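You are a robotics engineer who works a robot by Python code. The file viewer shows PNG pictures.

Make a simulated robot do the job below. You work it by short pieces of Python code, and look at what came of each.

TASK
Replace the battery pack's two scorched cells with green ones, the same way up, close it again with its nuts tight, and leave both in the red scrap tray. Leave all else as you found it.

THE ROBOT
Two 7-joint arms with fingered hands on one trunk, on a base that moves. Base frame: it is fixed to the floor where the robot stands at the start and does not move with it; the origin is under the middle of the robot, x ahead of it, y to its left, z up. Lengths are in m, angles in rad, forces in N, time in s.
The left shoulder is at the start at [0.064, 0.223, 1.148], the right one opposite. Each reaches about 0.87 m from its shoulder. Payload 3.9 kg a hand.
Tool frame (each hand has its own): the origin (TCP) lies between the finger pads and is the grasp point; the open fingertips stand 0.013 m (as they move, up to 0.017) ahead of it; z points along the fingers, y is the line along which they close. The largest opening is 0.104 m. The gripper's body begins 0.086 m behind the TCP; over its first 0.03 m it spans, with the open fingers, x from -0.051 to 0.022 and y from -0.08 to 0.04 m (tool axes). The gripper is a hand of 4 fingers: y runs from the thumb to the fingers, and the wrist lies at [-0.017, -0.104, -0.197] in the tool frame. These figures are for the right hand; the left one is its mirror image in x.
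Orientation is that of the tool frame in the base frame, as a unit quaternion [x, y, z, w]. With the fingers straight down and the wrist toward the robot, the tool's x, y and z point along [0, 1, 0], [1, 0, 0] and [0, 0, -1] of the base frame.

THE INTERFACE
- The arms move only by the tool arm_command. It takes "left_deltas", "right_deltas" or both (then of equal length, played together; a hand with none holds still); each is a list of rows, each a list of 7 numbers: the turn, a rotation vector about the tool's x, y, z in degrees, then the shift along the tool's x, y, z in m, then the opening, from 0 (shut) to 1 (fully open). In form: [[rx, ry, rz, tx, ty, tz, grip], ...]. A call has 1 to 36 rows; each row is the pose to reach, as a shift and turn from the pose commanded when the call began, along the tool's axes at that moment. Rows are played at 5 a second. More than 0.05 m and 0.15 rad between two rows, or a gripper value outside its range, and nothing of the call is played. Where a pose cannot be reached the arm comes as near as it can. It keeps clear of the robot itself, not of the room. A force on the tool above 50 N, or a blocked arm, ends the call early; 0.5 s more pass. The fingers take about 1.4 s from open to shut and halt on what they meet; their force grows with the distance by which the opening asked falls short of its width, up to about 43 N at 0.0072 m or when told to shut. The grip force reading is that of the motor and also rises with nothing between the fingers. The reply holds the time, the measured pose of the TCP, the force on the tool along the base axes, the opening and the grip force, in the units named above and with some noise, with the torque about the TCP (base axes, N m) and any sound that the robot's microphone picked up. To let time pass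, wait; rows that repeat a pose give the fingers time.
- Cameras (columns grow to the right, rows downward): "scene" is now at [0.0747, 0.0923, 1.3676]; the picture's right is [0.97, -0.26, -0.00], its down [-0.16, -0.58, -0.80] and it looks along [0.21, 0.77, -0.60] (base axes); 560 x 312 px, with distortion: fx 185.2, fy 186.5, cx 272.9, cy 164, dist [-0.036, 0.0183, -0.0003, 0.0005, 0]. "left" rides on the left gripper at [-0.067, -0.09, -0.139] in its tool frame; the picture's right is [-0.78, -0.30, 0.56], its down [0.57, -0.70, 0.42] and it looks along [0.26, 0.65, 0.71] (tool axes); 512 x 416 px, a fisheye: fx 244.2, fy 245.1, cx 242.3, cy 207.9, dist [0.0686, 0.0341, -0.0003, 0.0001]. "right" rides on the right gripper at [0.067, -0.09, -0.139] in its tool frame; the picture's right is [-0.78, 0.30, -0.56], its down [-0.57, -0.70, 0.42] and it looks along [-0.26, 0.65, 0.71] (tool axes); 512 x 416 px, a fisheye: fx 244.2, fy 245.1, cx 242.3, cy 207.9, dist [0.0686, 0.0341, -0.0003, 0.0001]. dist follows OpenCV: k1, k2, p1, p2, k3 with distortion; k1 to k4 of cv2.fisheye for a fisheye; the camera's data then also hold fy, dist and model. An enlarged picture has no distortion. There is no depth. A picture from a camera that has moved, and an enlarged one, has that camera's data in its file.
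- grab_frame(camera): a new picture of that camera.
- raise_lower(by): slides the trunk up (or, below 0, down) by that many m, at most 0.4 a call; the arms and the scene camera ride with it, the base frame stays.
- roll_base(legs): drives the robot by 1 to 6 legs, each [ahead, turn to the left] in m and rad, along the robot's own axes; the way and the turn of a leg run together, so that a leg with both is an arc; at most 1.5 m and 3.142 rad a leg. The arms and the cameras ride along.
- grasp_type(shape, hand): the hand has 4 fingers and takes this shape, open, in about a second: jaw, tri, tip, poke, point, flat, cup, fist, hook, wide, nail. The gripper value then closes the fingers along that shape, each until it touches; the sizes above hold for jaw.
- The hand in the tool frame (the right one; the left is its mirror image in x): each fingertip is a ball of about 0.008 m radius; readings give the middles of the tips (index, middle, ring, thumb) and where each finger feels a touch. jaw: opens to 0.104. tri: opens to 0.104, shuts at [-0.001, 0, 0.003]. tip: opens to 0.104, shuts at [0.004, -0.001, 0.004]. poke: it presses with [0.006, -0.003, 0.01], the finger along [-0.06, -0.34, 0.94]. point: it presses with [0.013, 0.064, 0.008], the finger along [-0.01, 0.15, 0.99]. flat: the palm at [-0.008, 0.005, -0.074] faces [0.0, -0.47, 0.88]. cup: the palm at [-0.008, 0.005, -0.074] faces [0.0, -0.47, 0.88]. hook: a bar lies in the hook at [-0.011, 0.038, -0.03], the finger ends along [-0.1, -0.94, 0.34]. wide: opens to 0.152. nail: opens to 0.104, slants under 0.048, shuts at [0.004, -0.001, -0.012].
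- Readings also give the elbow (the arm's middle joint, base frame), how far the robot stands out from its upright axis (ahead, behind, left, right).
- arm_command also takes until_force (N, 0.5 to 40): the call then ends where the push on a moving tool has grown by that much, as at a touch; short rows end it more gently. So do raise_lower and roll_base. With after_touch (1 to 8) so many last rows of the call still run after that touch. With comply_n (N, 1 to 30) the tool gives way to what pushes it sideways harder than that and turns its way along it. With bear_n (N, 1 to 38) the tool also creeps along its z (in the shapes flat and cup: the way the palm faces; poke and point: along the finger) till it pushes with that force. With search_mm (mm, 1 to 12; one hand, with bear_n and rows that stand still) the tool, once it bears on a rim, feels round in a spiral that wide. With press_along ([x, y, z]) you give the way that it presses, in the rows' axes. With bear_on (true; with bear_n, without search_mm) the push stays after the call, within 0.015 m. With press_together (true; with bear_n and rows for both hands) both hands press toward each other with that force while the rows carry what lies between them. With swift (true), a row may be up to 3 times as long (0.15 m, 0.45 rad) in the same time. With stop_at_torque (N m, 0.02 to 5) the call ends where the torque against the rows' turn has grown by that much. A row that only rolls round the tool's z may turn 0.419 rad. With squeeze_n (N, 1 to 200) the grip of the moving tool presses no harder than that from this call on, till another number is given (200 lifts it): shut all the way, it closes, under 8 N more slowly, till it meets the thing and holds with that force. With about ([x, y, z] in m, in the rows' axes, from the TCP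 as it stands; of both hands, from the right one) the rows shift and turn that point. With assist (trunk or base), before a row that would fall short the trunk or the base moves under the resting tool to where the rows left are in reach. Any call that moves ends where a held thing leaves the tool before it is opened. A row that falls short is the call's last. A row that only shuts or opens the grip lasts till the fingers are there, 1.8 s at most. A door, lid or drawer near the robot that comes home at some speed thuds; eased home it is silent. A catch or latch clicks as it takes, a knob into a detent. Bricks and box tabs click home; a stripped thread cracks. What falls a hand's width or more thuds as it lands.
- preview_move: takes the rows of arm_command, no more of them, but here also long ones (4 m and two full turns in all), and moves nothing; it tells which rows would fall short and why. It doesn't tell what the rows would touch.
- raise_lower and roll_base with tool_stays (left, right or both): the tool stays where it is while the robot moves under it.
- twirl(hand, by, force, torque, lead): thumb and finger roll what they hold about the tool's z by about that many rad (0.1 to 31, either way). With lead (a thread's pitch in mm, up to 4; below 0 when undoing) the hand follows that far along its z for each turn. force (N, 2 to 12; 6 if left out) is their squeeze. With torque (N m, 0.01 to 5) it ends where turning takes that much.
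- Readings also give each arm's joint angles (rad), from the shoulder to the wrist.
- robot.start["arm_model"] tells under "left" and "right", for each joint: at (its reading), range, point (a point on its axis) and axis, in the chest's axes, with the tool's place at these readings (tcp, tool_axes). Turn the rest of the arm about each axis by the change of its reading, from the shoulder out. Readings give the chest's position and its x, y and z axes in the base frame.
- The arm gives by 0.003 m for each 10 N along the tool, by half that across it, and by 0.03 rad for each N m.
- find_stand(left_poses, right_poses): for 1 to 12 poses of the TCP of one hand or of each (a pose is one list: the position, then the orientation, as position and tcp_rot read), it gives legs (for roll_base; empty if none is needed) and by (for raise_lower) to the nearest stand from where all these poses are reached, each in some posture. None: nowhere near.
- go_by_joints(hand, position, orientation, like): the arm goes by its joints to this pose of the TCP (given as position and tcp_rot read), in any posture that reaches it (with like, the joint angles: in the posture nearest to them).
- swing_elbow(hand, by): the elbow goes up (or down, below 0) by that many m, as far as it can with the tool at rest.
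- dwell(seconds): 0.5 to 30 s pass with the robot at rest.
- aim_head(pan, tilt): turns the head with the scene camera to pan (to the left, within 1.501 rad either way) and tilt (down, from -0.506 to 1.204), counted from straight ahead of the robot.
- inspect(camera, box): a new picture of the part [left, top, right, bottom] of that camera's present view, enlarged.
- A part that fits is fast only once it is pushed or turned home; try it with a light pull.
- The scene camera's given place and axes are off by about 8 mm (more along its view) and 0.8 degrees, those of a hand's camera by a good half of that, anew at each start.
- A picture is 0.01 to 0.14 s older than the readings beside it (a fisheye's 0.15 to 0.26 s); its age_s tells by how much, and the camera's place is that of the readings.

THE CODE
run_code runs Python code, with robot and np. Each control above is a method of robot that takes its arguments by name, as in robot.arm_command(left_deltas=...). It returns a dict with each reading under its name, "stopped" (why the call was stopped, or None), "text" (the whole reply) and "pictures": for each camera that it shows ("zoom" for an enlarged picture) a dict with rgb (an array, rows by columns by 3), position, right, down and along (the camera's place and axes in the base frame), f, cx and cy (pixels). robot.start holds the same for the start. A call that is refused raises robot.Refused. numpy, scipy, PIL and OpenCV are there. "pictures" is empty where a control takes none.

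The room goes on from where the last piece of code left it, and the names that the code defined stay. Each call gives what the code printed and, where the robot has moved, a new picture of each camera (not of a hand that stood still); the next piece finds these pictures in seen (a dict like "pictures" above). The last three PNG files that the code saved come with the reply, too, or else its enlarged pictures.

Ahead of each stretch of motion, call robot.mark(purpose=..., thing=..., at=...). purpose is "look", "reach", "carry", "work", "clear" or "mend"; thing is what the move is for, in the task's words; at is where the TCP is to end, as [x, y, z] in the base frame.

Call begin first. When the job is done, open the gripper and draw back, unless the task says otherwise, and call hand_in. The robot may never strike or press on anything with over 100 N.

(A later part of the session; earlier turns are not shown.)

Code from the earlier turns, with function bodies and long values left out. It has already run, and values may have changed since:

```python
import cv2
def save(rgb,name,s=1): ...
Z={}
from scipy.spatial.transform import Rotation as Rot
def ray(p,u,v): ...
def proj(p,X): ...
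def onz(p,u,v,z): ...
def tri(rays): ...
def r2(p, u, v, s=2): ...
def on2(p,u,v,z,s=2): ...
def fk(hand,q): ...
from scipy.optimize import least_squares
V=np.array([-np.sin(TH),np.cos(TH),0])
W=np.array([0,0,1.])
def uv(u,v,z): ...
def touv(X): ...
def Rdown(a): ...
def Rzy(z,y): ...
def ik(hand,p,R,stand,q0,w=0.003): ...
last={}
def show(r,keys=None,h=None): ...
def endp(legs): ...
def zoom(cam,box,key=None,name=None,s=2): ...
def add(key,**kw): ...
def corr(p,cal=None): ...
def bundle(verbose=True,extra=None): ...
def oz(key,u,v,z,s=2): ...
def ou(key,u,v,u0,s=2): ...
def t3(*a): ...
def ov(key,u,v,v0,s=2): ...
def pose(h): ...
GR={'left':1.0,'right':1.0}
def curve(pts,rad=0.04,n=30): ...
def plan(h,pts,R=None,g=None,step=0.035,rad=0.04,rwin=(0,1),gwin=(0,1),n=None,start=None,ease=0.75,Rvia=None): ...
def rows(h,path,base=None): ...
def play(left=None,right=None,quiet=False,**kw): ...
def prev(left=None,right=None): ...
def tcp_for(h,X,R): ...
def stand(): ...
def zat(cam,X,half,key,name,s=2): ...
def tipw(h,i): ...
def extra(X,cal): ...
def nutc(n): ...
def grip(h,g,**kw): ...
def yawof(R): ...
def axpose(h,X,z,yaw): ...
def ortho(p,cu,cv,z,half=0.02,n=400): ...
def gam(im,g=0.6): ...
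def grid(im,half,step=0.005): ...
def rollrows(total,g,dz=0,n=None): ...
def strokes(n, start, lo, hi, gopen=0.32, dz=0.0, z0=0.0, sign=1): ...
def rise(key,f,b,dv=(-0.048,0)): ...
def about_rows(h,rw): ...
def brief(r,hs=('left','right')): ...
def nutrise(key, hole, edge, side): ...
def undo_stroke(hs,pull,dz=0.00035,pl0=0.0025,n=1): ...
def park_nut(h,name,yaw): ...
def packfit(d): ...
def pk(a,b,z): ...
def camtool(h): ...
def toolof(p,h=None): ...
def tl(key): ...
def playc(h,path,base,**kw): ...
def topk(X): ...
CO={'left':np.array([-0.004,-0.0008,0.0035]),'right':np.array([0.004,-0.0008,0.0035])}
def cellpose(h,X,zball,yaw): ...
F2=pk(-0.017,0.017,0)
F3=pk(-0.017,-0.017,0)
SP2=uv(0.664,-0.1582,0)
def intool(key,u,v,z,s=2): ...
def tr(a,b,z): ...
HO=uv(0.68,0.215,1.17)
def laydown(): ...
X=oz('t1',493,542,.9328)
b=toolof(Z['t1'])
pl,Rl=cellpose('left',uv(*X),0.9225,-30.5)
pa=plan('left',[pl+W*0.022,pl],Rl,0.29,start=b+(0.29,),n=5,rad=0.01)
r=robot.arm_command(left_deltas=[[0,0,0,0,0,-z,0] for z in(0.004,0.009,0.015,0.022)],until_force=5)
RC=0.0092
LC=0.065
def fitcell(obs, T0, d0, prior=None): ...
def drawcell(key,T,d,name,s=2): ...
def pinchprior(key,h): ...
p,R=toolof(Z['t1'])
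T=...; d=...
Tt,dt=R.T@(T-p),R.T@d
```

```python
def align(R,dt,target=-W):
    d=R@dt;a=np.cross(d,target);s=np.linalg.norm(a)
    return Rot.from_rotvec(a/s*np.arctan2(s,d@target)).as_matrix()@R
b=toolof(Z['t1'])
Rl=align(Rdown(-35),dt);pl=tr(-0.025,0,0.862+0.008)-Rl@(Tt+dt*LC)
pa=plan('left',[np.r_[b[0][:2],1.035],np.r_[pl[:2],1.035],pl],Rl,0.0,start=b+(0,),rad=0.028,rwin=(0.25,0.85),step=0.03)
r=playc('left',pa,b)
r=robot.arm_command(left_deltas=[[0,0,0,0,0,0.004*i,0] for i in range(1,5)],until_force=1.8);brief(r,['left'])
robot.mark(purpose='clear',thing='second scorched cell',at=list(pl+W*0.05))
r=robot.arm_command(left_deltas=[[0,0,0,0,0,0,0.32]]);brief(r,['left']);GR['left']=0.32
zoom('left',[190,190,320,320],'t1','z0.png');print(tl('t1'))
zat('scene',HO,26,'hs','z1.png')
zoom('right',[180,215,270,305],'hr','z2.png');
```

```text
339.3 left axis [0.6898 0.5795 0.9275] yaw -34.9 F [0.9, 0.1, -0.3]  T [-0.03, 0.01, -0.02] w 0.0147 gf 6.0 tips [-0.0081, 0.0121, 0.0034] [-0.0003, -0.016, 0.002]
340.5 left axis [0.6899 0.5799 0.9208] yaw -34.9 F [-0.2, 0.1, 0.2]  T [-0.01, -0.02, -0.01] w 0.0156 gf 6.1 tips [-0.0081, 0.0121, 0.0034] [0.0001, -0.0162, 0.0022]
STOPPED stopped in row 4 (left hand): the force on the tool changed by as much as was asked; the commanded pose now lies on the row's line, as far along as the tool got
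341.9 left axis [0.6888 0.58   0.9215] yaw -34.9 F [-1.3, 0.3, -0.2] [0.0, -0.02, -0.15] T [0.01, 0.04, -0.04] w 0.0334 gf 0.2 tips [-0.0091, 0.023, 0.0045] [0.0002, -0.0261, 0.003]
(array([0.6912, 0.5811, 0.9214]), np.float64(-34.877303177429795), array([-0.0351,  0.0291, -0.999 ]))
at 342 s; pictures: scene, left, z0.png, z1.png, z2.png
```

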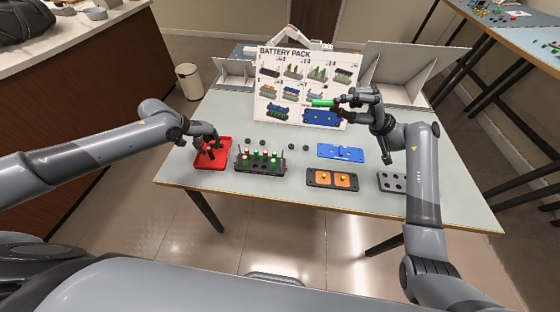

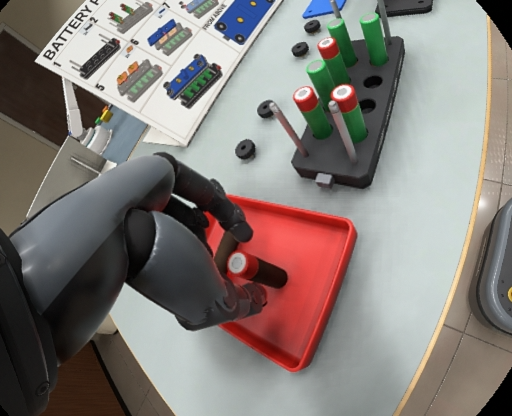

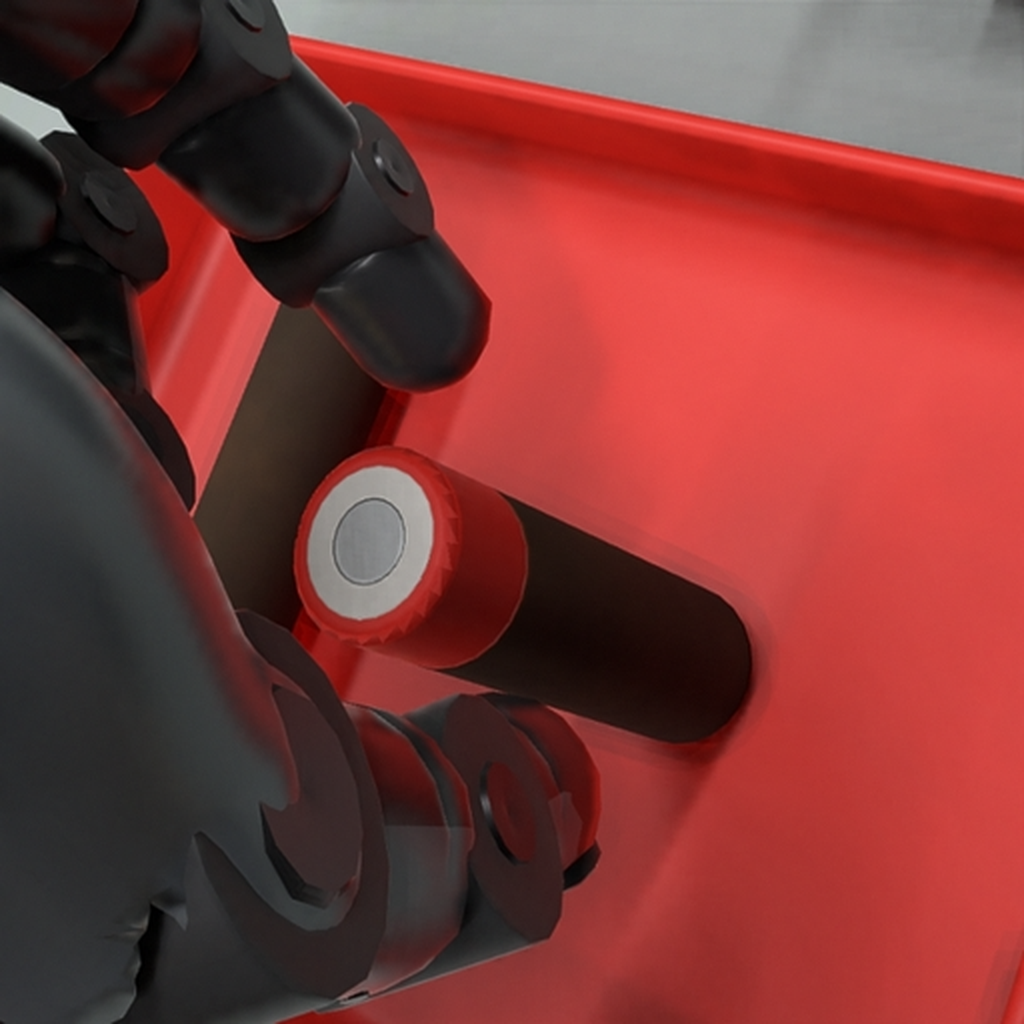

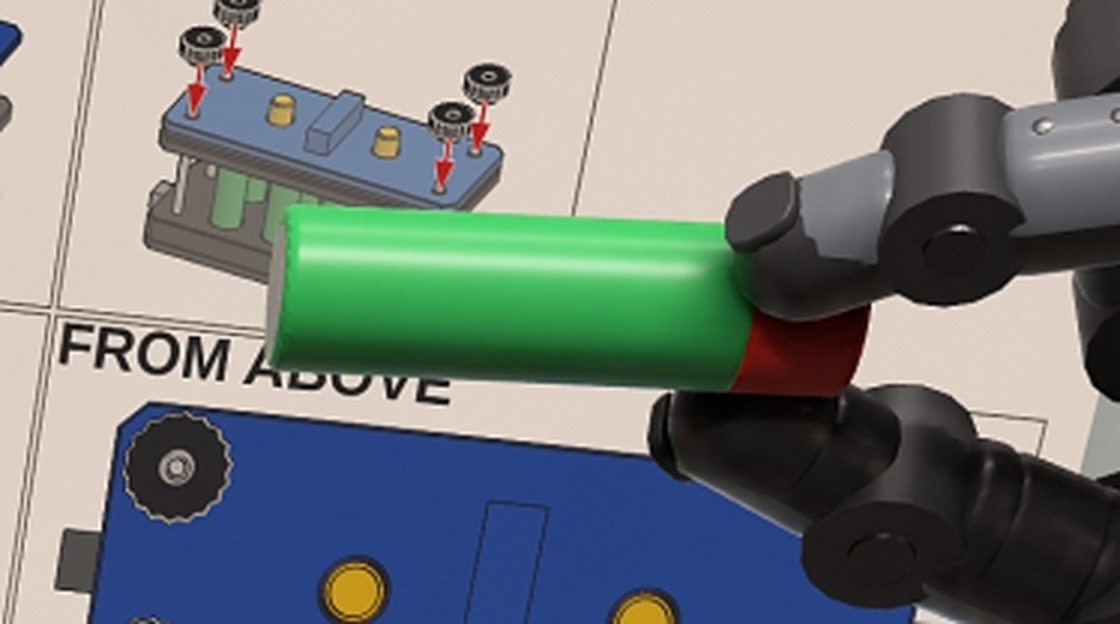

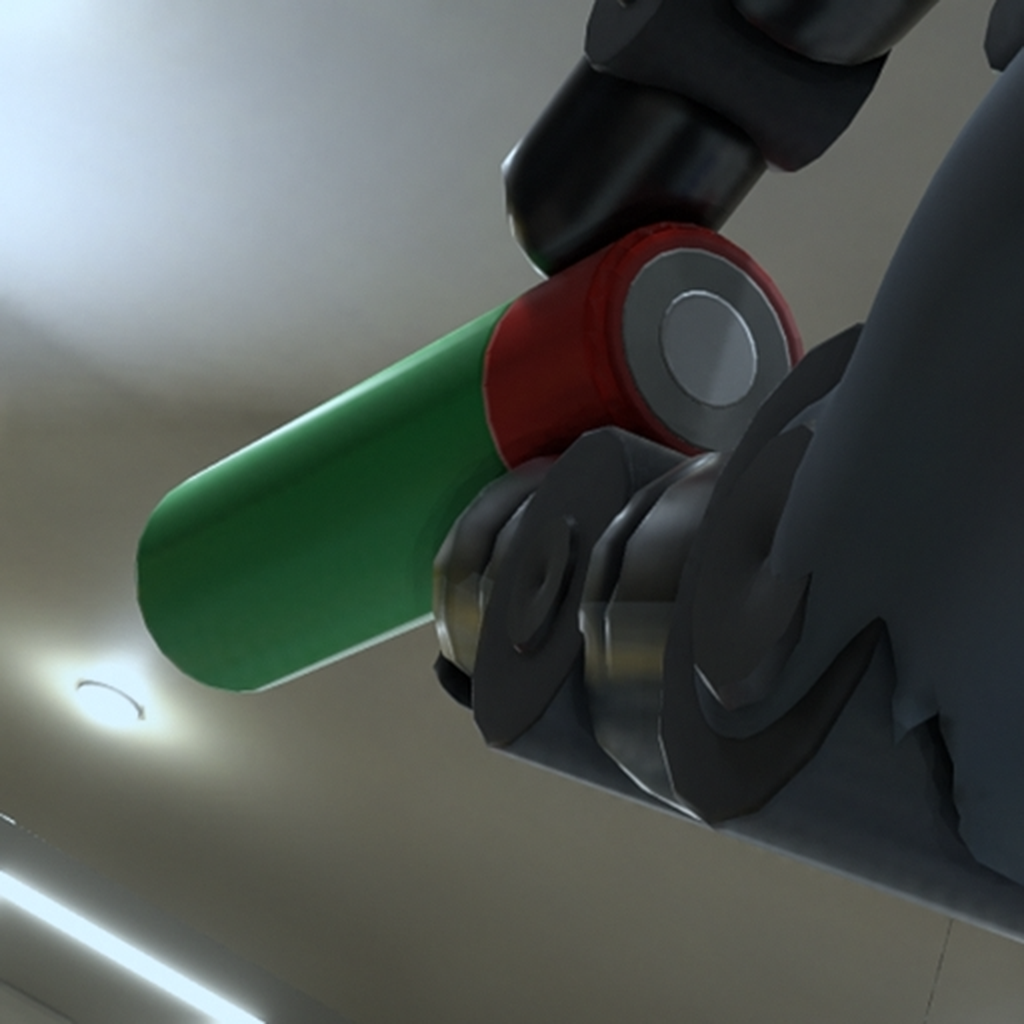

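```python
p,R=toolof(Z['hr'])
obsR=[('hr','top',709,349),('hr','edge',505,305),('hr','edge',190,478),('hr','edge',420,620),('hr','edge',270,686),('hr','rimB',136,575),('hr','rimB',160,650),('hr','rimB',210,686),('hr','rimB',150,520)]
obsS=[('hs','edge',320,206),('hs','edge',700,222),('hs','edge',300,368),('hs','edge',650,390),('hs','bot',277,288)]
T,d=fitcell(obsR,p+R@[.004,0,-.006],R[:,2],pinchprior('hr','right'));print(R.T@(T-p),R.T@d,touv(T+d*LC),touv(d))
T,d=fitcell(obsR+obsS,T,d,pinchprior('hr','right'));print(R.T@(T-p),R.T@d,touv(T+d*LC),touv(d))
save(np.hstack([drawcell('hr',T,d,None)[200:824],drawcell('hs',T,d,None)[:,200:1000]]),'z0.png')
HT,Hd=T,d
B=HT+Hd*LC
Rl=Rzy(-Hd,W);plg=B-Hd*0.0105-Rl@CO['left'];pre=plg+Hd*0.04
b=toolof(Z['t1'])
pa=plan('left',[b[0]+W*0.09,pre+Hd*0.08,pre],Rl,0.34,start=b+(0.32,),rad=0.07,rwin=(0.06,0.88),Rvia=[Rdown(-80)@Rot.from_rotvec([-0.25,0,0]).as_matrix()])
print(len(pa),robot.preview_move(left_deltas=rows('left',pa,b))['text'])
for x in pa[::3]: print(touv(x[0]),'wrist',touv(x[0]+x[1]@[0.017,-0.104,-0.197]),'cam',touv(x[0]+x[1]@[-0.067,-0.09,-0.139]))
```

```text
fit rms mm 0.2140671397777716
[ 0.0017 -0.0022 -0.0062] [ 0.0458 -0.0195  0.9988] [0.6784 0.2467 1.1712] [-0.047   0.9987 -0.0188]
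fit rms mm 0.23184737794473267
[ 0.0016 -0.0021 -0.0064] [ 0.0494 -0.0249  0.9985] [0.6783 0.2465 1.171 ] [-0.0506  0.9984 -0.0242]
28 every row is in reach
left fingertips at the last pose, as now bent (base frame): [[0.614, 0.388, 1.194], [0.622, 0.442, 1.167], [0.639, 0.454, 1.163], [0.623, 0.39, 1.145]]
[0.6912 0.5811 0.9264] wrist [0.6226 0.6488 1.128 ] cam [0.584  0.5735 1.0691]
[0.6912 0.581  0.9545] wrist [0.6239 0.6544 1.1545] cam [0.5826 0.58   1.0963]
[0.6906 0.5712 0.9971] wrist [0.636  0.6767 1.1863] cam [0.5795 0.6101 1.1315]
[0.6884 0.5384 1.0407] wrist [0.6611 0.6764 1.2143] cam [0.5891 0.6248 1.1615]
[0.6851 0.4891 1.0769] wrist [0.6751 0.6696 1.2082] cam [0.5976 0.6188 1.1631]
[0.6817 0.4379 1.1133] wrist [0.6738 0.6549 1.1661] cam [0.5961 0.5924 1.1398]
[0.6788 0.3882 1.1463] wrist [0.6768 0.6097 1.1171] cam [0.5979 0.5436 1.1115]
[0.6782 0.3402 1.1653] wrist [0.6838 0.5413 1.0682] cam [0.6032 0.4783 1.0804]
[0.6795 0.3015 1.1704] wrist [0.6866 0.4965 1.0617] cam [0.6056 0.4347 1.0771]
[0.6806 0.2797 1.171 ] wrist [0.6877 0.4748 1.0622] cam [0.6067 0.4129 1.0776]
at 342 s; pictures: scene, z0.png
```

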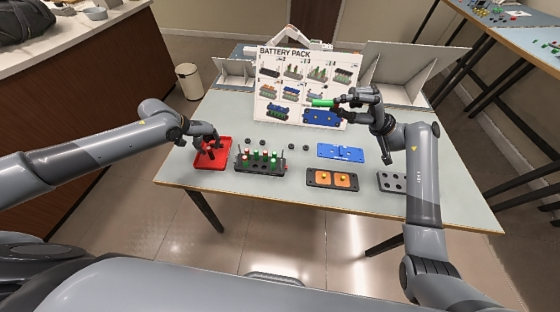

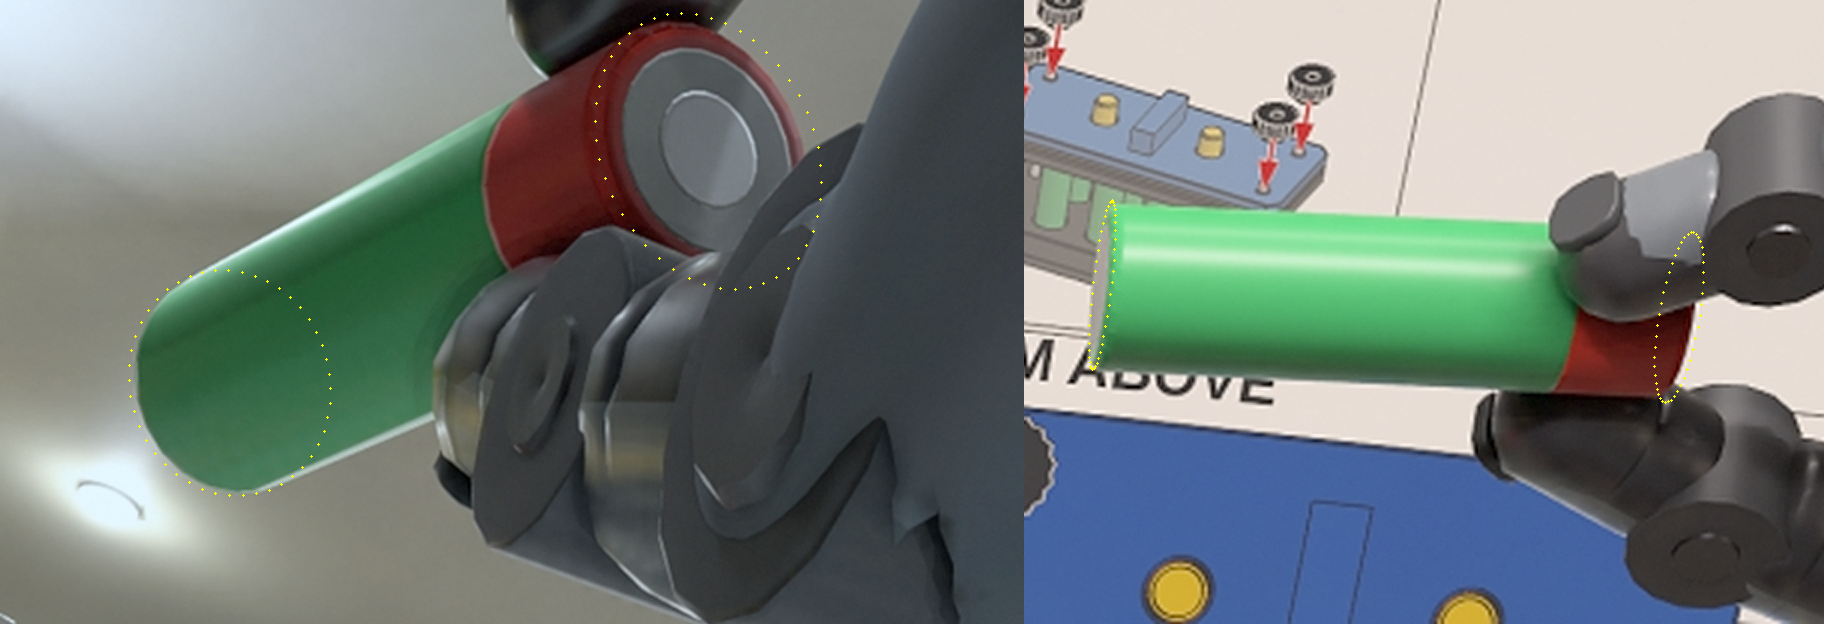

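```python
robot.mark(purpose='reach',thing='green cell',at=list(plg))
r=playc('left',pa+[pa[-1]],b);print(last['left_joint angles'])
zat('left',HT+Hd*LC,55,'hl','z0.png');print(tl('hl'),touv(pre))
zat('scene',HO+V*0.03,34,'hs','z1.png');
```

```text
347.9 left axis [0.6781 0.2819 1.1704] yaw 102.0 F [-1.0, -0.3, 0.2]  T [0.01, -0.04, -0.01] w 0.0348 gf 0.1 tips [-0.0078, 0.024, 0.0036] [0.0002, -0.0261, 0.003]
[0.318, 0.223, -0.023, 1.695, 2.417, -1.173, -1.347]
(array([0.682 , 0.2804, 1.173 ]), np.float64(98.79877307675748), array([ 0.0459, -0.9985,  0.0296])) [0.6806 0.2797 1.171 ]
at 348 s; pictures: scene, right, left, z0.png, z1.png
```

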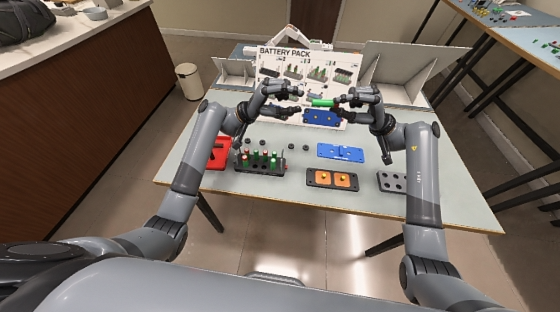

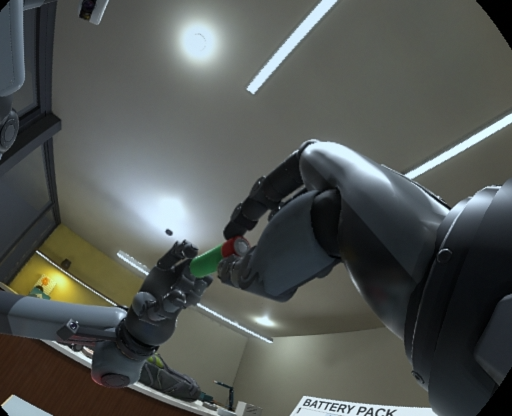

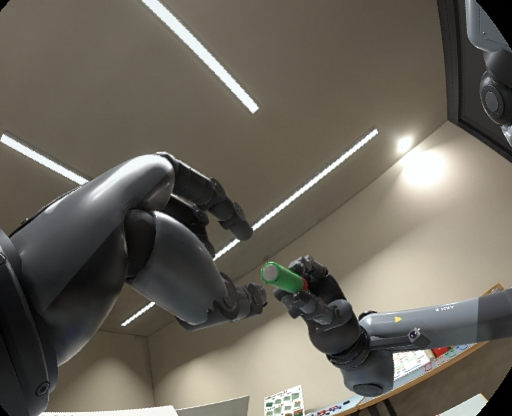

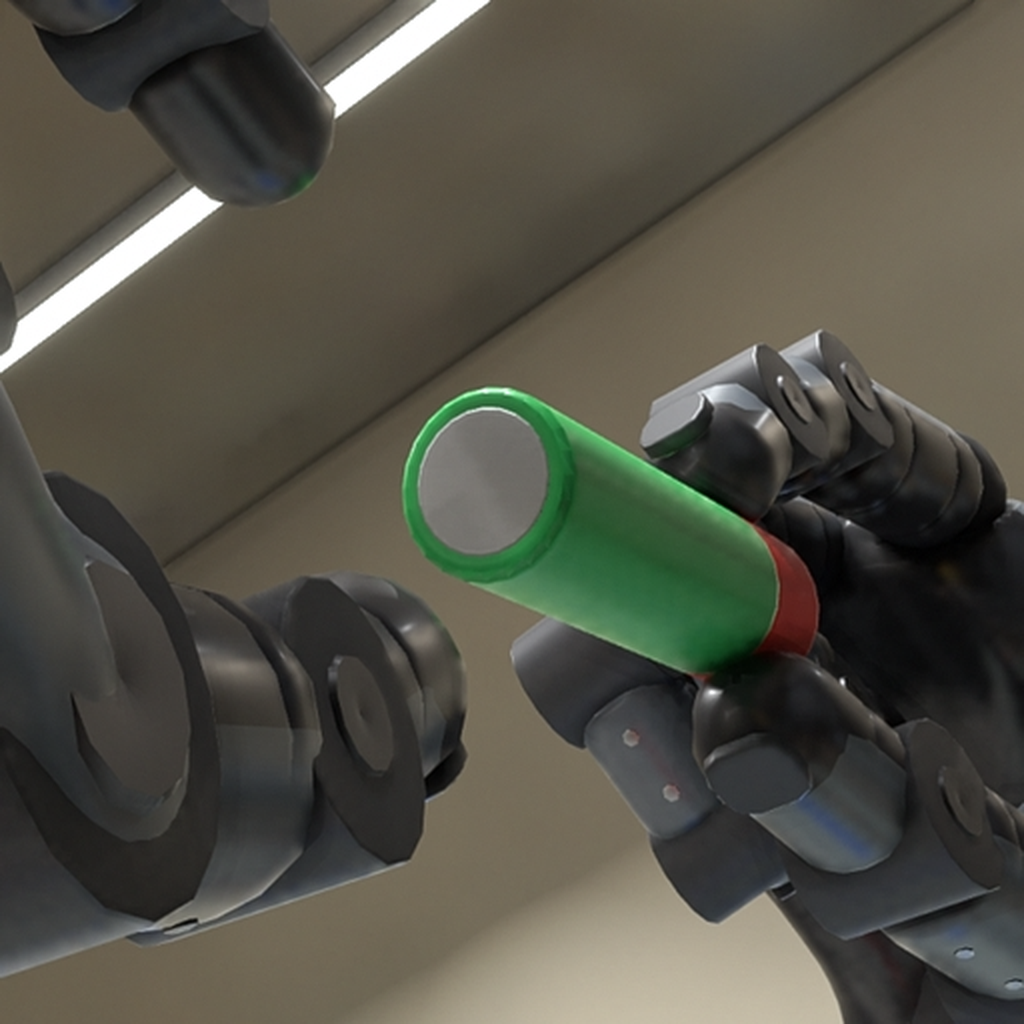

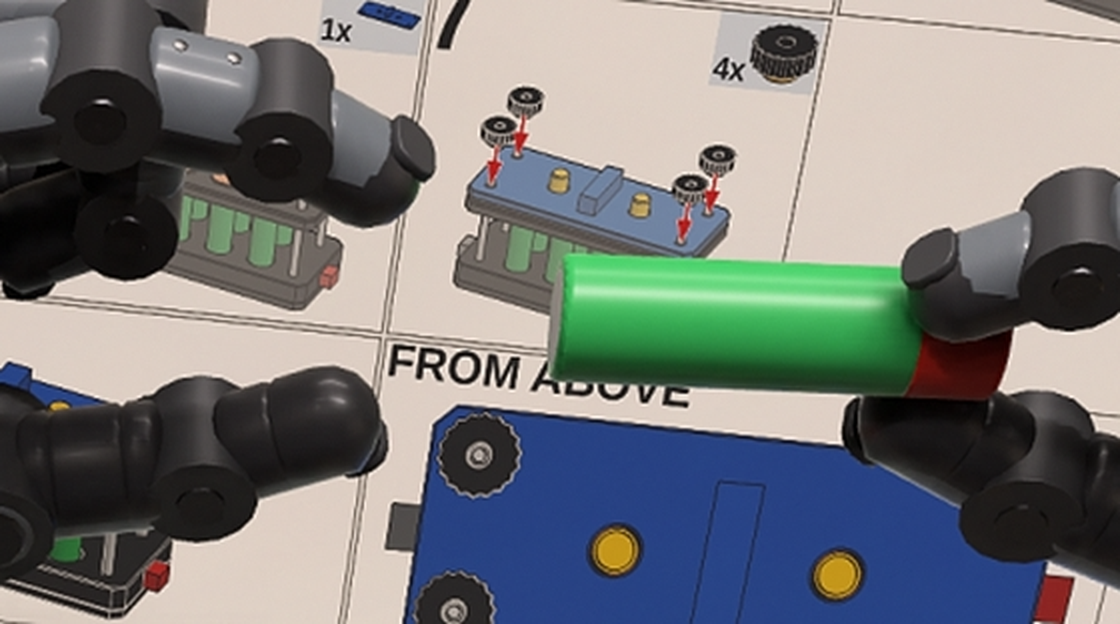

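```python
RC=0.0091
obsL=[('hl','bot',483,481),('hl','edge',560,412),('hl','edge',745,518),('hl','edge',500,594),('hl','edge',670,666),('hl','rimT',819,605),('hl','rimB',403,495)]
obsS=[('hs','edge',590,254),('hs','edge',890,267),('hs','edge',580,380),('hs','edge',850,394),('hs','bot',557,317)]
T,d=fitcell(obsL+obsS,HT,Hd);p,R=toolof(Z['hl']);B=T+d*LC
print(touv(B),touv(d),'in left tool',R.T@(B-p),R.T@-d)
print([np.round(proj(corr(Z['hs']),p+R@np.array(last['left_fingertips'][i]))*2) for i in(0,3)],[np.round(proj(corr(Z['hl']),p+R@np.array(last['left_fingertips'][i]))*2) for i in(0,3)])
```

```text
fit rms mm 0.20234323742027127
[0.6788 0.2465 1.1703] [-0.0578  0.9977 -0.036 ] in left tool [-0.0048 -0.0037  0.0336] [0.012  0.0063 0.9999]
[array([374., 151.]), array([336., 406.])] [array([237., 118.]), array([349., 679.])]
at 348 s; pictures: none, as the robot has not moved
```

```python
rw=[[0,0,0,-0.0005*a,-0.0024*a,z,0.33] for a,z in((0.6,0.008),(1,0.02),(1,0.031),(1,0.038),(1,0.0406))]
r=robot.arm_command(left_deltas=rw);brief(r)
zoom('left',[205,205,300,300],'hl','z0.png');zat('scene',HO+V*0.01,34,'hs','z1.png')
p,R=toolof(Z['hl'])
for dd in([-0.004,-0.001,-0.007],): print(np.round(proj(corr(Z['hl']),p+R@np.array(dd))*2))
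```

```text
349.2 left axis [0.6785 0.2419 1.169 ] yaw 99.8 F [0.4, -0.8, -0.2]  T [0.01, 0.02, -0.02] w 0.0348 gf 0.2 tips [-0.0078, 0.024, 0.0036] [0.0002, -0.0261, 0.003]
349.2 right axis [0.6798 0.1877 1.1727] yaw 130.1 F [-0.7, 0.1, -0.2]  T [-0.02, -0.02, -0.02] w 0.0123 gf 6.1 tips [0.008, 0.0124, 0.0042] [0.0001, -0.0172, 0.003]
[371. 533.]
at 349 s; pictures: scene, left, z0.png, z1.png
```

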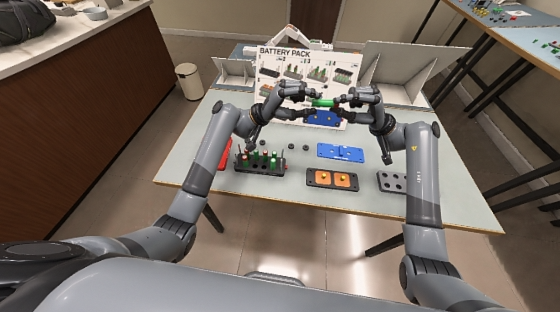

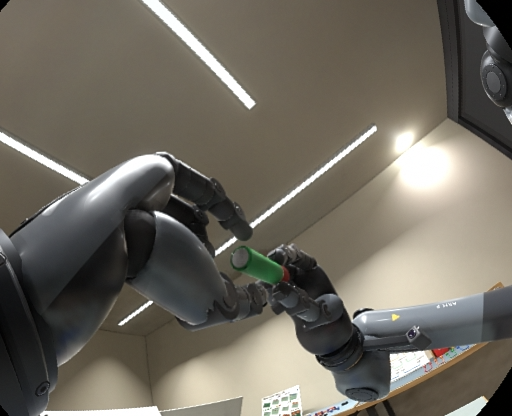

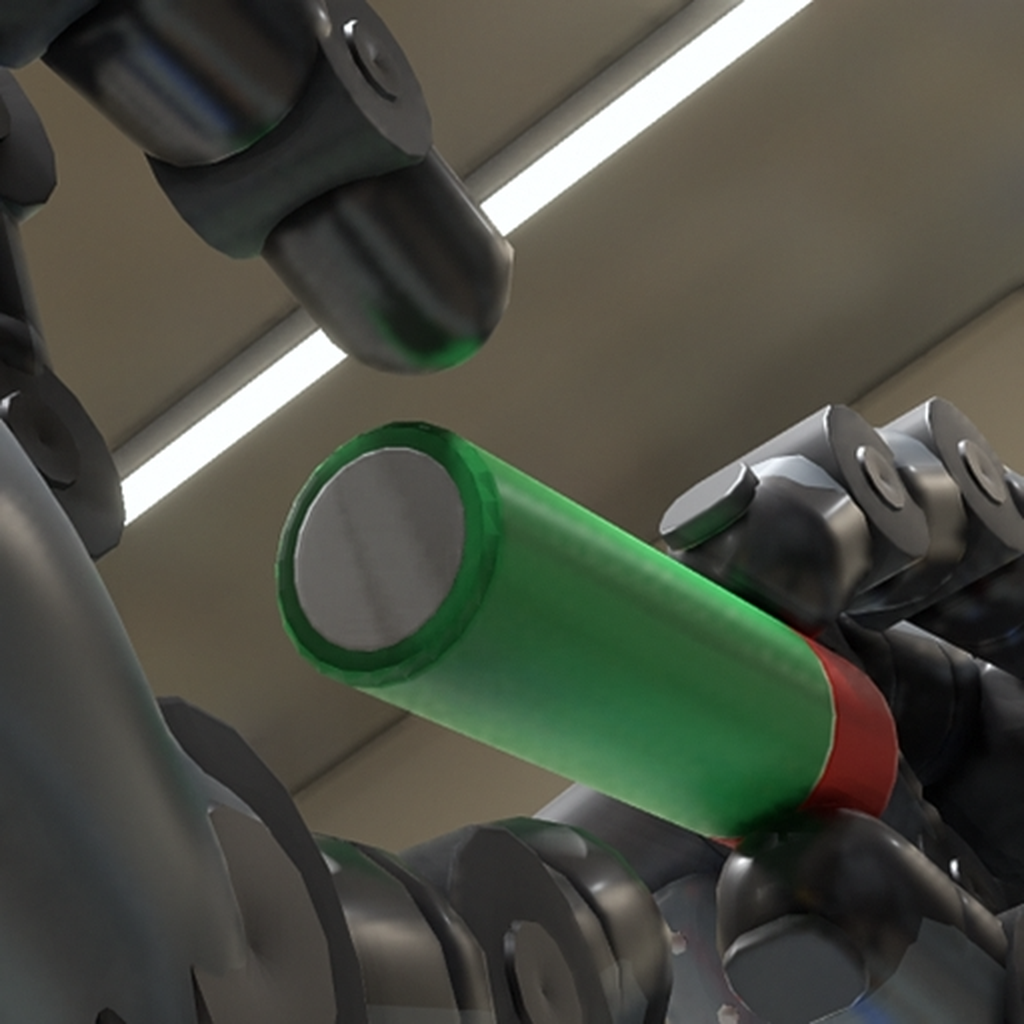

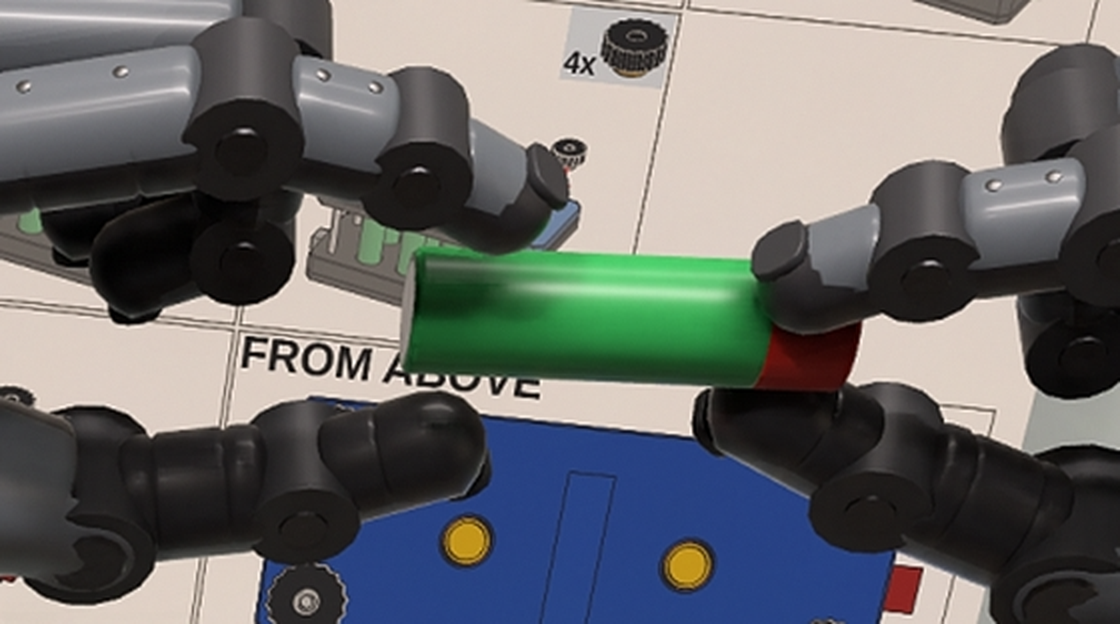

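```python
r=robot.arm_command(left_deltas=[[0,0,0,0,0,0,0]],squeeze_n=7);brief(r);print(r.get('left_touch'),r.get('right_touch'));GR['left']=0
ok=r['left_gripper_width']>0.009 and r['left_gripper_force']>4
if ok:
    robot.mark(purpose='clear',thing='green cell',at=last['right_position'])
    r=robot.arm_command(right_deltas=[[0,0,0,0,0,0,0.30]]);brief(r);GR['right']=0.30
zoom('left',[205,205,300,300],'hl','z0.png');zat('scene',HO+V*0.01,34,'hs','z1.png');
```

```text
351.0 left axis [0.6788 0.242  1.1692] yaw 99.8 F [-0.1, -0.9, 0.3] [-0.14, 0.06, -0.01] T [-0.03, -0.02, -0.02] w 0.0123 gf 6.5 tips [-0.0083, 0.011, 0.0034] [0.0006, -0.0179, 0.0032]
351.0 right axis [0.6798 0.1879 1.1725] yaw 148.4 F [-0.2, 0.2, -0.9] [0.06, -0.07, -0.81] T [-0.04, -0.02, -0.03] w 0.0123 gf 6.3 tips [0.008, 0.0124, 0.0042] [0.0001, -0.0172, 0.003]
[[-0.0059, 0.0069, 0.0037], None, None, [0.0003, -0.0098, 0.0023]] [[0.0062, 0.0073, 0.005], None, None, [0.0003, -0.0094, 0.0031]]
352.4 left axis [0.6786 0.242  1.1689] yaw 100.5 F [-0.7, -0.4, 0.2] [-0.01, 0.07, 0.23] T [-0.01, 0.01, 0.01] w 0.0118 gf 6.9 tips [-0.0083, 0.011, 0.0034] [0.0006, -0.0179, 0.0032]
352.4 right axis [0.6797 0.1878 1.1728] yaw -139.9 F [0.1, 0.0, 0.6] [0.27, 0.01, -0.45] T [-0.01, 0.01, -0.05] w 0.0313 gf 0.1 tips [0.0094, 0.022, 0.0045] [0.0, -0.0255, 0.0027]
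at 352 s; pictures: scene, right, left, z0.png, z1.png
```

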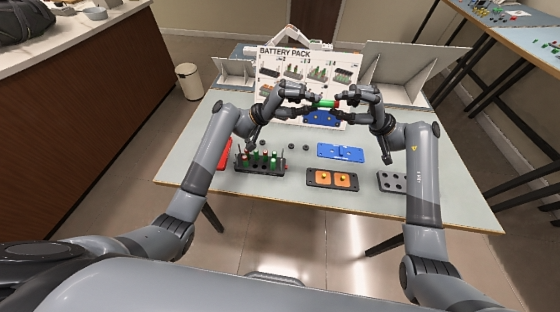

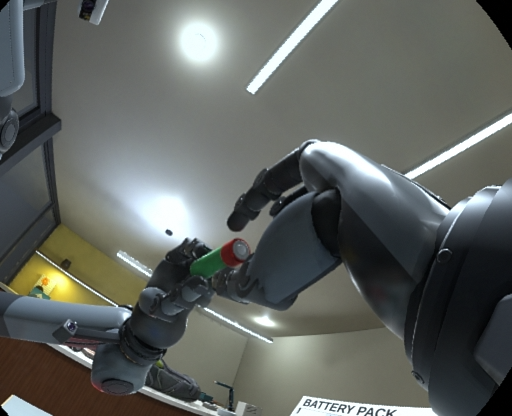

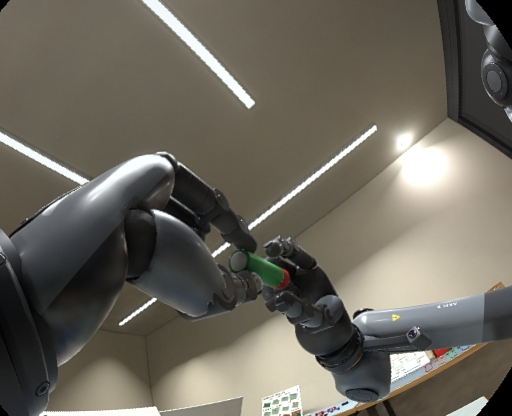

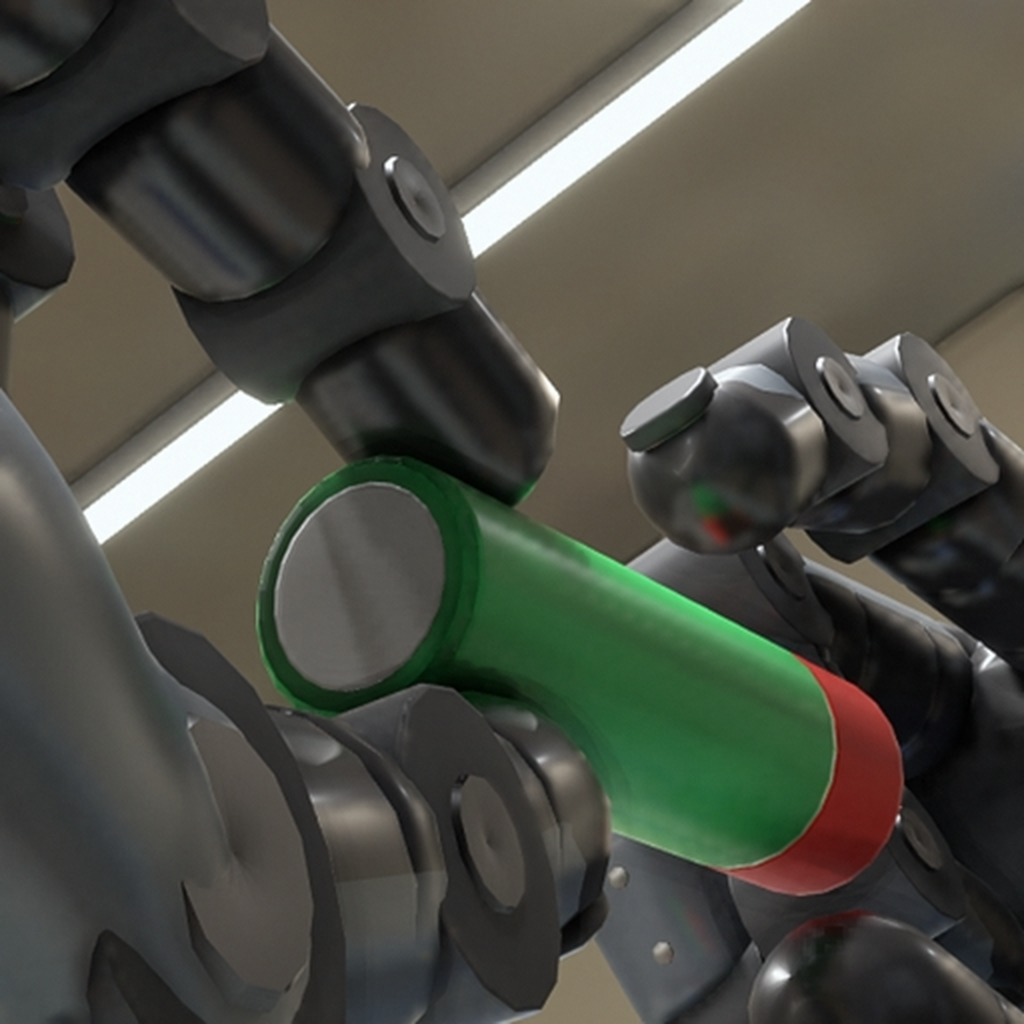

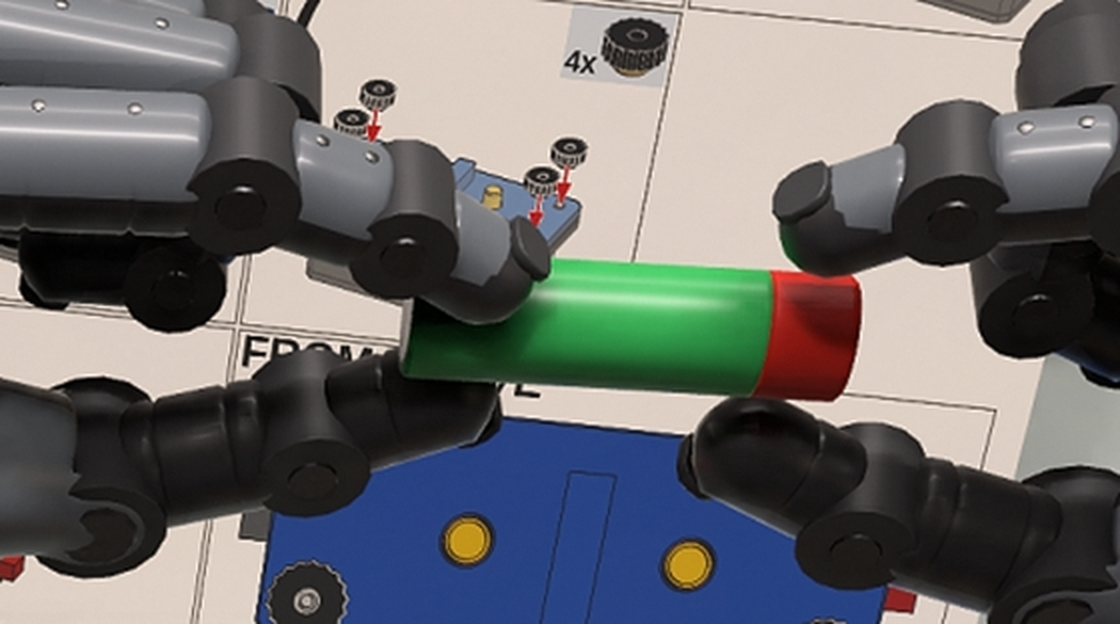

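```python
p,R=toolof(Z['hl'])
obsL=[('hl','top',359,586),('hl','edge',520,512),('hl','edge',790,650),('hl','edge',630,838),('hl','edge',720,871),('hl','rimB',904,780),('hl','rimB',800,894),('hl','rimB',880,865),('hl','rimB',880,710),('hl','rimT',256,610)]
obsS=[('hs','edge',560,259),('hs','edge',800,271),('hs','edge',520,385),('hs','edge',800,400),('hs','rimB',862,310)]
T,d=fitcell(obsL,p+R@[-.004,0,-.006],R[:,2],pinchprior('hl','left'));print(R.T@(T-p),R.T@d,R.T@(T+d*LC-p))
T2,d2=fitcell(obsL+obsS,T,d,pinchprior('hl','left'));print(R.T@(T2-p),R.T@d2,R.T@(T2+d2*LC-p))
Tt,dt=R.T@((T+T2)/2-p),R.T@(d+d2)/np.linalg.norm(d+d2)
bl=(p,R);zoom('right',[180,215,270,305],'hr');br=toolof(Z['hr'])
Rl=align(Rdown(-30.5),dt);pl=F2+W*0.942-Rl@(Tt+dt*LC)
pr,Rr=cellpose('right',SP2,0.965,40)
pa=plan('left',[bl[0]-bl[1][:,2]*0.09,pl+W*0.09,pl],Rl,0.0,start=bl+(0,),rad=0.06,rwin=(0.12,0.9),Rvia=[Rdown(-80)@Rot.from_rotvec([-0.25,0,0]).as_matrix()])
pb=plan('right',[br[0]-br[1][:,2]*0.12,pr+W*0.08,pr],Rr,0.30,start=br+(0.3,),rad=0.08,rwin=(0.08,0.9),Rvia=[Rdown(80)@Rot.from_rotvec([-0.25,0,0]).as_matrix()],n=len(pa))
rl,rr=rows('left',pa,bl),rows('right',pb,br)
print(len(pa),robot.preview_move(left_deltas=rl,right_deltas=rr)['text'])
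for x in pa[::3]: print(touv(x[0]),'cell end',touv(x[0]+x[1]@(Tt+dt*LC)),'wrist',touv(x[0]+x[1]@[0.017,-0.104,-0.197]))
for x in pb[::3]: print(touv(x[0]),'wrist',touv(x[0]+x[1]@[-0.017,-0.104,-0.197]),'cam',touv(x[0]+x[1]@[0.067,-0.09,-0.139]))
```

```text
fit rms mm 0.18349979757307577
[-0.0021 -0.0039 -0.0071] [-0.0058  0.0124  0.9999] [-0.0025 -0.0031  0.0579]
fit rms mm 0.22285413566731319
[-0.0016 -0.0034 -0.006 ] [-0.01    0.0071  0.9999] [-0.0023 -0.0029  0.059 ]
30 every row is in reach
left fingertips at the last pose, as now bent (base frame): [[0.598, 0.502, 0.994], [0.593, 0.524, 1.056], [0.597, 0.542, 1.063], [0.575, 0.52, 0.996]]
right fingertips at the last pose, as now bent (base frame): [[0.693, -0.023, 0.963], [0.692, -0.055, 1.014], [0.704, -0.07, 1.022], [0.669, -0.065, 0.964]]
[0.6811 0.2434 1.1723] cell end [0.6815 0.1849 1.171 ] wrist [0.6892 0.4378 1.0623]
[0.6803 0.2598 1.1718] cell end [0.6807 0.2012 1.1705] wrist [0.6885 0.4541 1.0618]
[0.6791 0.2852 1.1704] cell end [0.68   0.2272 1.1621] wrist [0.6839 0.4914 1.0844]
[0.6773 0.3165 1.1633] cell end [0.6791 0.2644 1.1365] wrist [0.6744 0.5394 1.1493]
[0.6751 0.3485 1.1466] cell end [0.6767 0.31   1.1025] wrist [0.6667 0.5608 1.2155]
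[0.6727 0.3755 1.1201] cell end [0.673  0.3568 1.0646] wrist [0.6629 0.5449 1.2654]
[0.671  0.3937 1.088 ] cell end [0.6707 0.3857 1.0299] wrist [0.6333 0.5267 1.2635]
[0.6702 0.4022 1.0553] cell end [0.6684 0.399  0.9969] wrist [0.6035 0.5012 1.2442]
[0.67   0.404  1.0274] cell end [0.6659 0.4041 0.969 ] wrist [0.5899 0.4691 1.2255]
[0.67   0.404  1.0077] cell end [0.6659 0.4041 0.9493] wrist [0.5899 0.4691 1.2058]
[0.6832 0.1831 1.1748] wrist [ 0.7005 -0.0137  1.0706] cam [0.6164 0.0442 1.0846]
[0.6833 0.1568 1.1748] wrist [ 0.7005 -0.04    1.0705] cam [0.6165 0.0178 1.0846]
[0.6831 0.1158 1.1731] wrist [ 0.6941 -0.0985  1.1108] cam [ 0.6116 -0.0369  1.1141]
[0.6819 0.065  1.1636] wrist [ 0.6849 -0.1584  1.165 ] cam [ 0.6043 -0.0955  1.1522]
[0.6793 0.0106 1.1427] wrist [ 0.6752 -0.2004  1.216 ] cam [ 0.5962 -0.1417  1.1853]
[ 0.6755 -0.043   1.1135] wrist [ 0.6671 -0.2168  1.2536] cam [ 0.5891 -0.1684  1.2067]
[ 0.6718 -0.0952  1.0846] wrist [ 0.6431 -0.2328  1.2583] cam [ 0.5717 -0.1807  1.2053]
[ 0.6688 -0.1377  1.0511] wrist [ 0.6139 -0.2463  1.2384] cam [ 0.5568 -0.1805  1.1834]
[ 0.6673 -0.1586  1.0117] wrist [ 0.5986 -0.2384  1.2087] cam [ 0.5553 -0.1651  1.1507]
[ 0.6672 -0.1607  0.9802] wrist [ 0.5984 -0.2406  1.1772] cam [ 0.5552 -0.1673  1.1192]
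at 352 s; pictures: scene, 353_zoom.png
```

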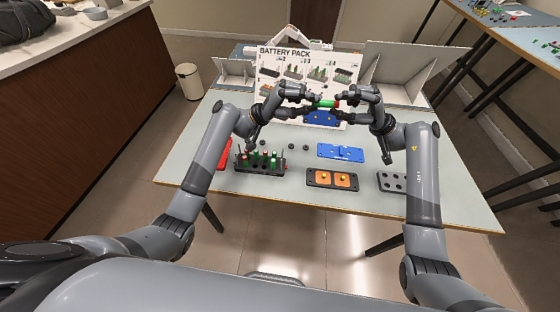

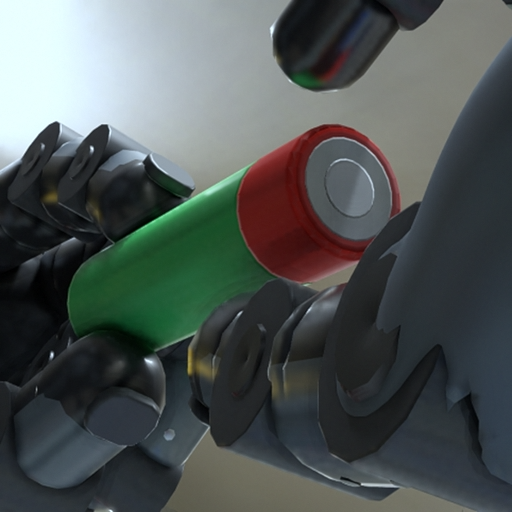

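```python
pl=F2+W*0.893-Rl@(Tt+dt*LC)
pa=plan('left',[bl[0]-bl[1][:,2]*0.09,pl+W*0.14,pl],Rl,0.0,start=bl+(0,),rad=0.06,rwin=(0.10,0.74),Rvia=[Rdown(-80)@Rot.from_rotvec([-0.25,0,0]).as_matrix()],n=35)
pb=plan('right',[br[0]-br[1][:,2]*0.12,pr+W*0.08,pr],Rr,0.30,start=br+(0.3,),rad=0.08,rwin=(0.08,0.9),Rvia=[Rdown(80)@Rot.from_rotvec([-0.25,0,0]).as_matrix()],n=35)
print(max(Rot.from_matrix(a[1].T@b[1]).magnitude() for a,b in zip(pa,pa[1:])))
for x in pa[20::2]: print('cell end',touv(x[0]+x[1]@(Tt+dt*LC)))
rl,rr=rows('left',pa+[pa[-1]],bl),rows('right',pb+[pb[-1]],br)
robot.mark(purpose='carry',thing='green cell to socket 2, plus down',at=list(pl-W*0.026))
r=robot.arm_command(left_deltas=rl,right_deltas=rr);brief(r)
zoom('left',[215,220,315,320],'t1','z0.png');print(tl('t1'),touv(pl))
zat('scene',F2+W*0.9,22,'t4','z1.png')
zoom('right',[170,200,290,320],'t2','z2.png');print(tl('t2'))
```

```text
0.13816300550395147
cell end [0.6691 0.3954 1.0116]
cell end [0.667  0.4024 0.9876]
cell end [0.6659 0.4041 0.9649]
cell end [0.6659 0.4041 0.9442]
cell end [0.6659 0.4041 0.9261]
cell end [0.6659 0.4041 0.9112]
cell end [0.6659 0.4041 0.9   ]
cell end [0.6659 0.4041 0.893 ]
359.7 left axis [0.6681 0.4042 0.9504] yaw -30.5 F [0.3, -1.0, 0.0]  T [0.0, 0.01, 0.0] w 0.0118 gf 6.7 tips [-0.0087, 0.0124, 0.004] [0.0004, -0.0177, 0.0033]
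359.7 right axis [ 0.665  -0.16    0.9662] yaw 40.2 F [0.0, 0.0, -0.2]  T [0.0, -0.01, 0.0] w 0.0312 gf 0.0 tips [0.0094, 0.022, 0.0045] [0.0003, -0.024, 0.0032]
(array([0.6693, 0.4064, 0.949 ]), np.float64(-30.509604204651573), array([-0.0075,  0.0154, -0.9999])) [0.67   0.404  0.9514]
(array([ 0.6687, -0.1626,  0.9674]), np.float64(40.051027170443135), array([ 0.0046, -0.0047, -1.    ]))
at 360 s; pictures: scene, right, left, z0.png, z1.png, z2.png
```

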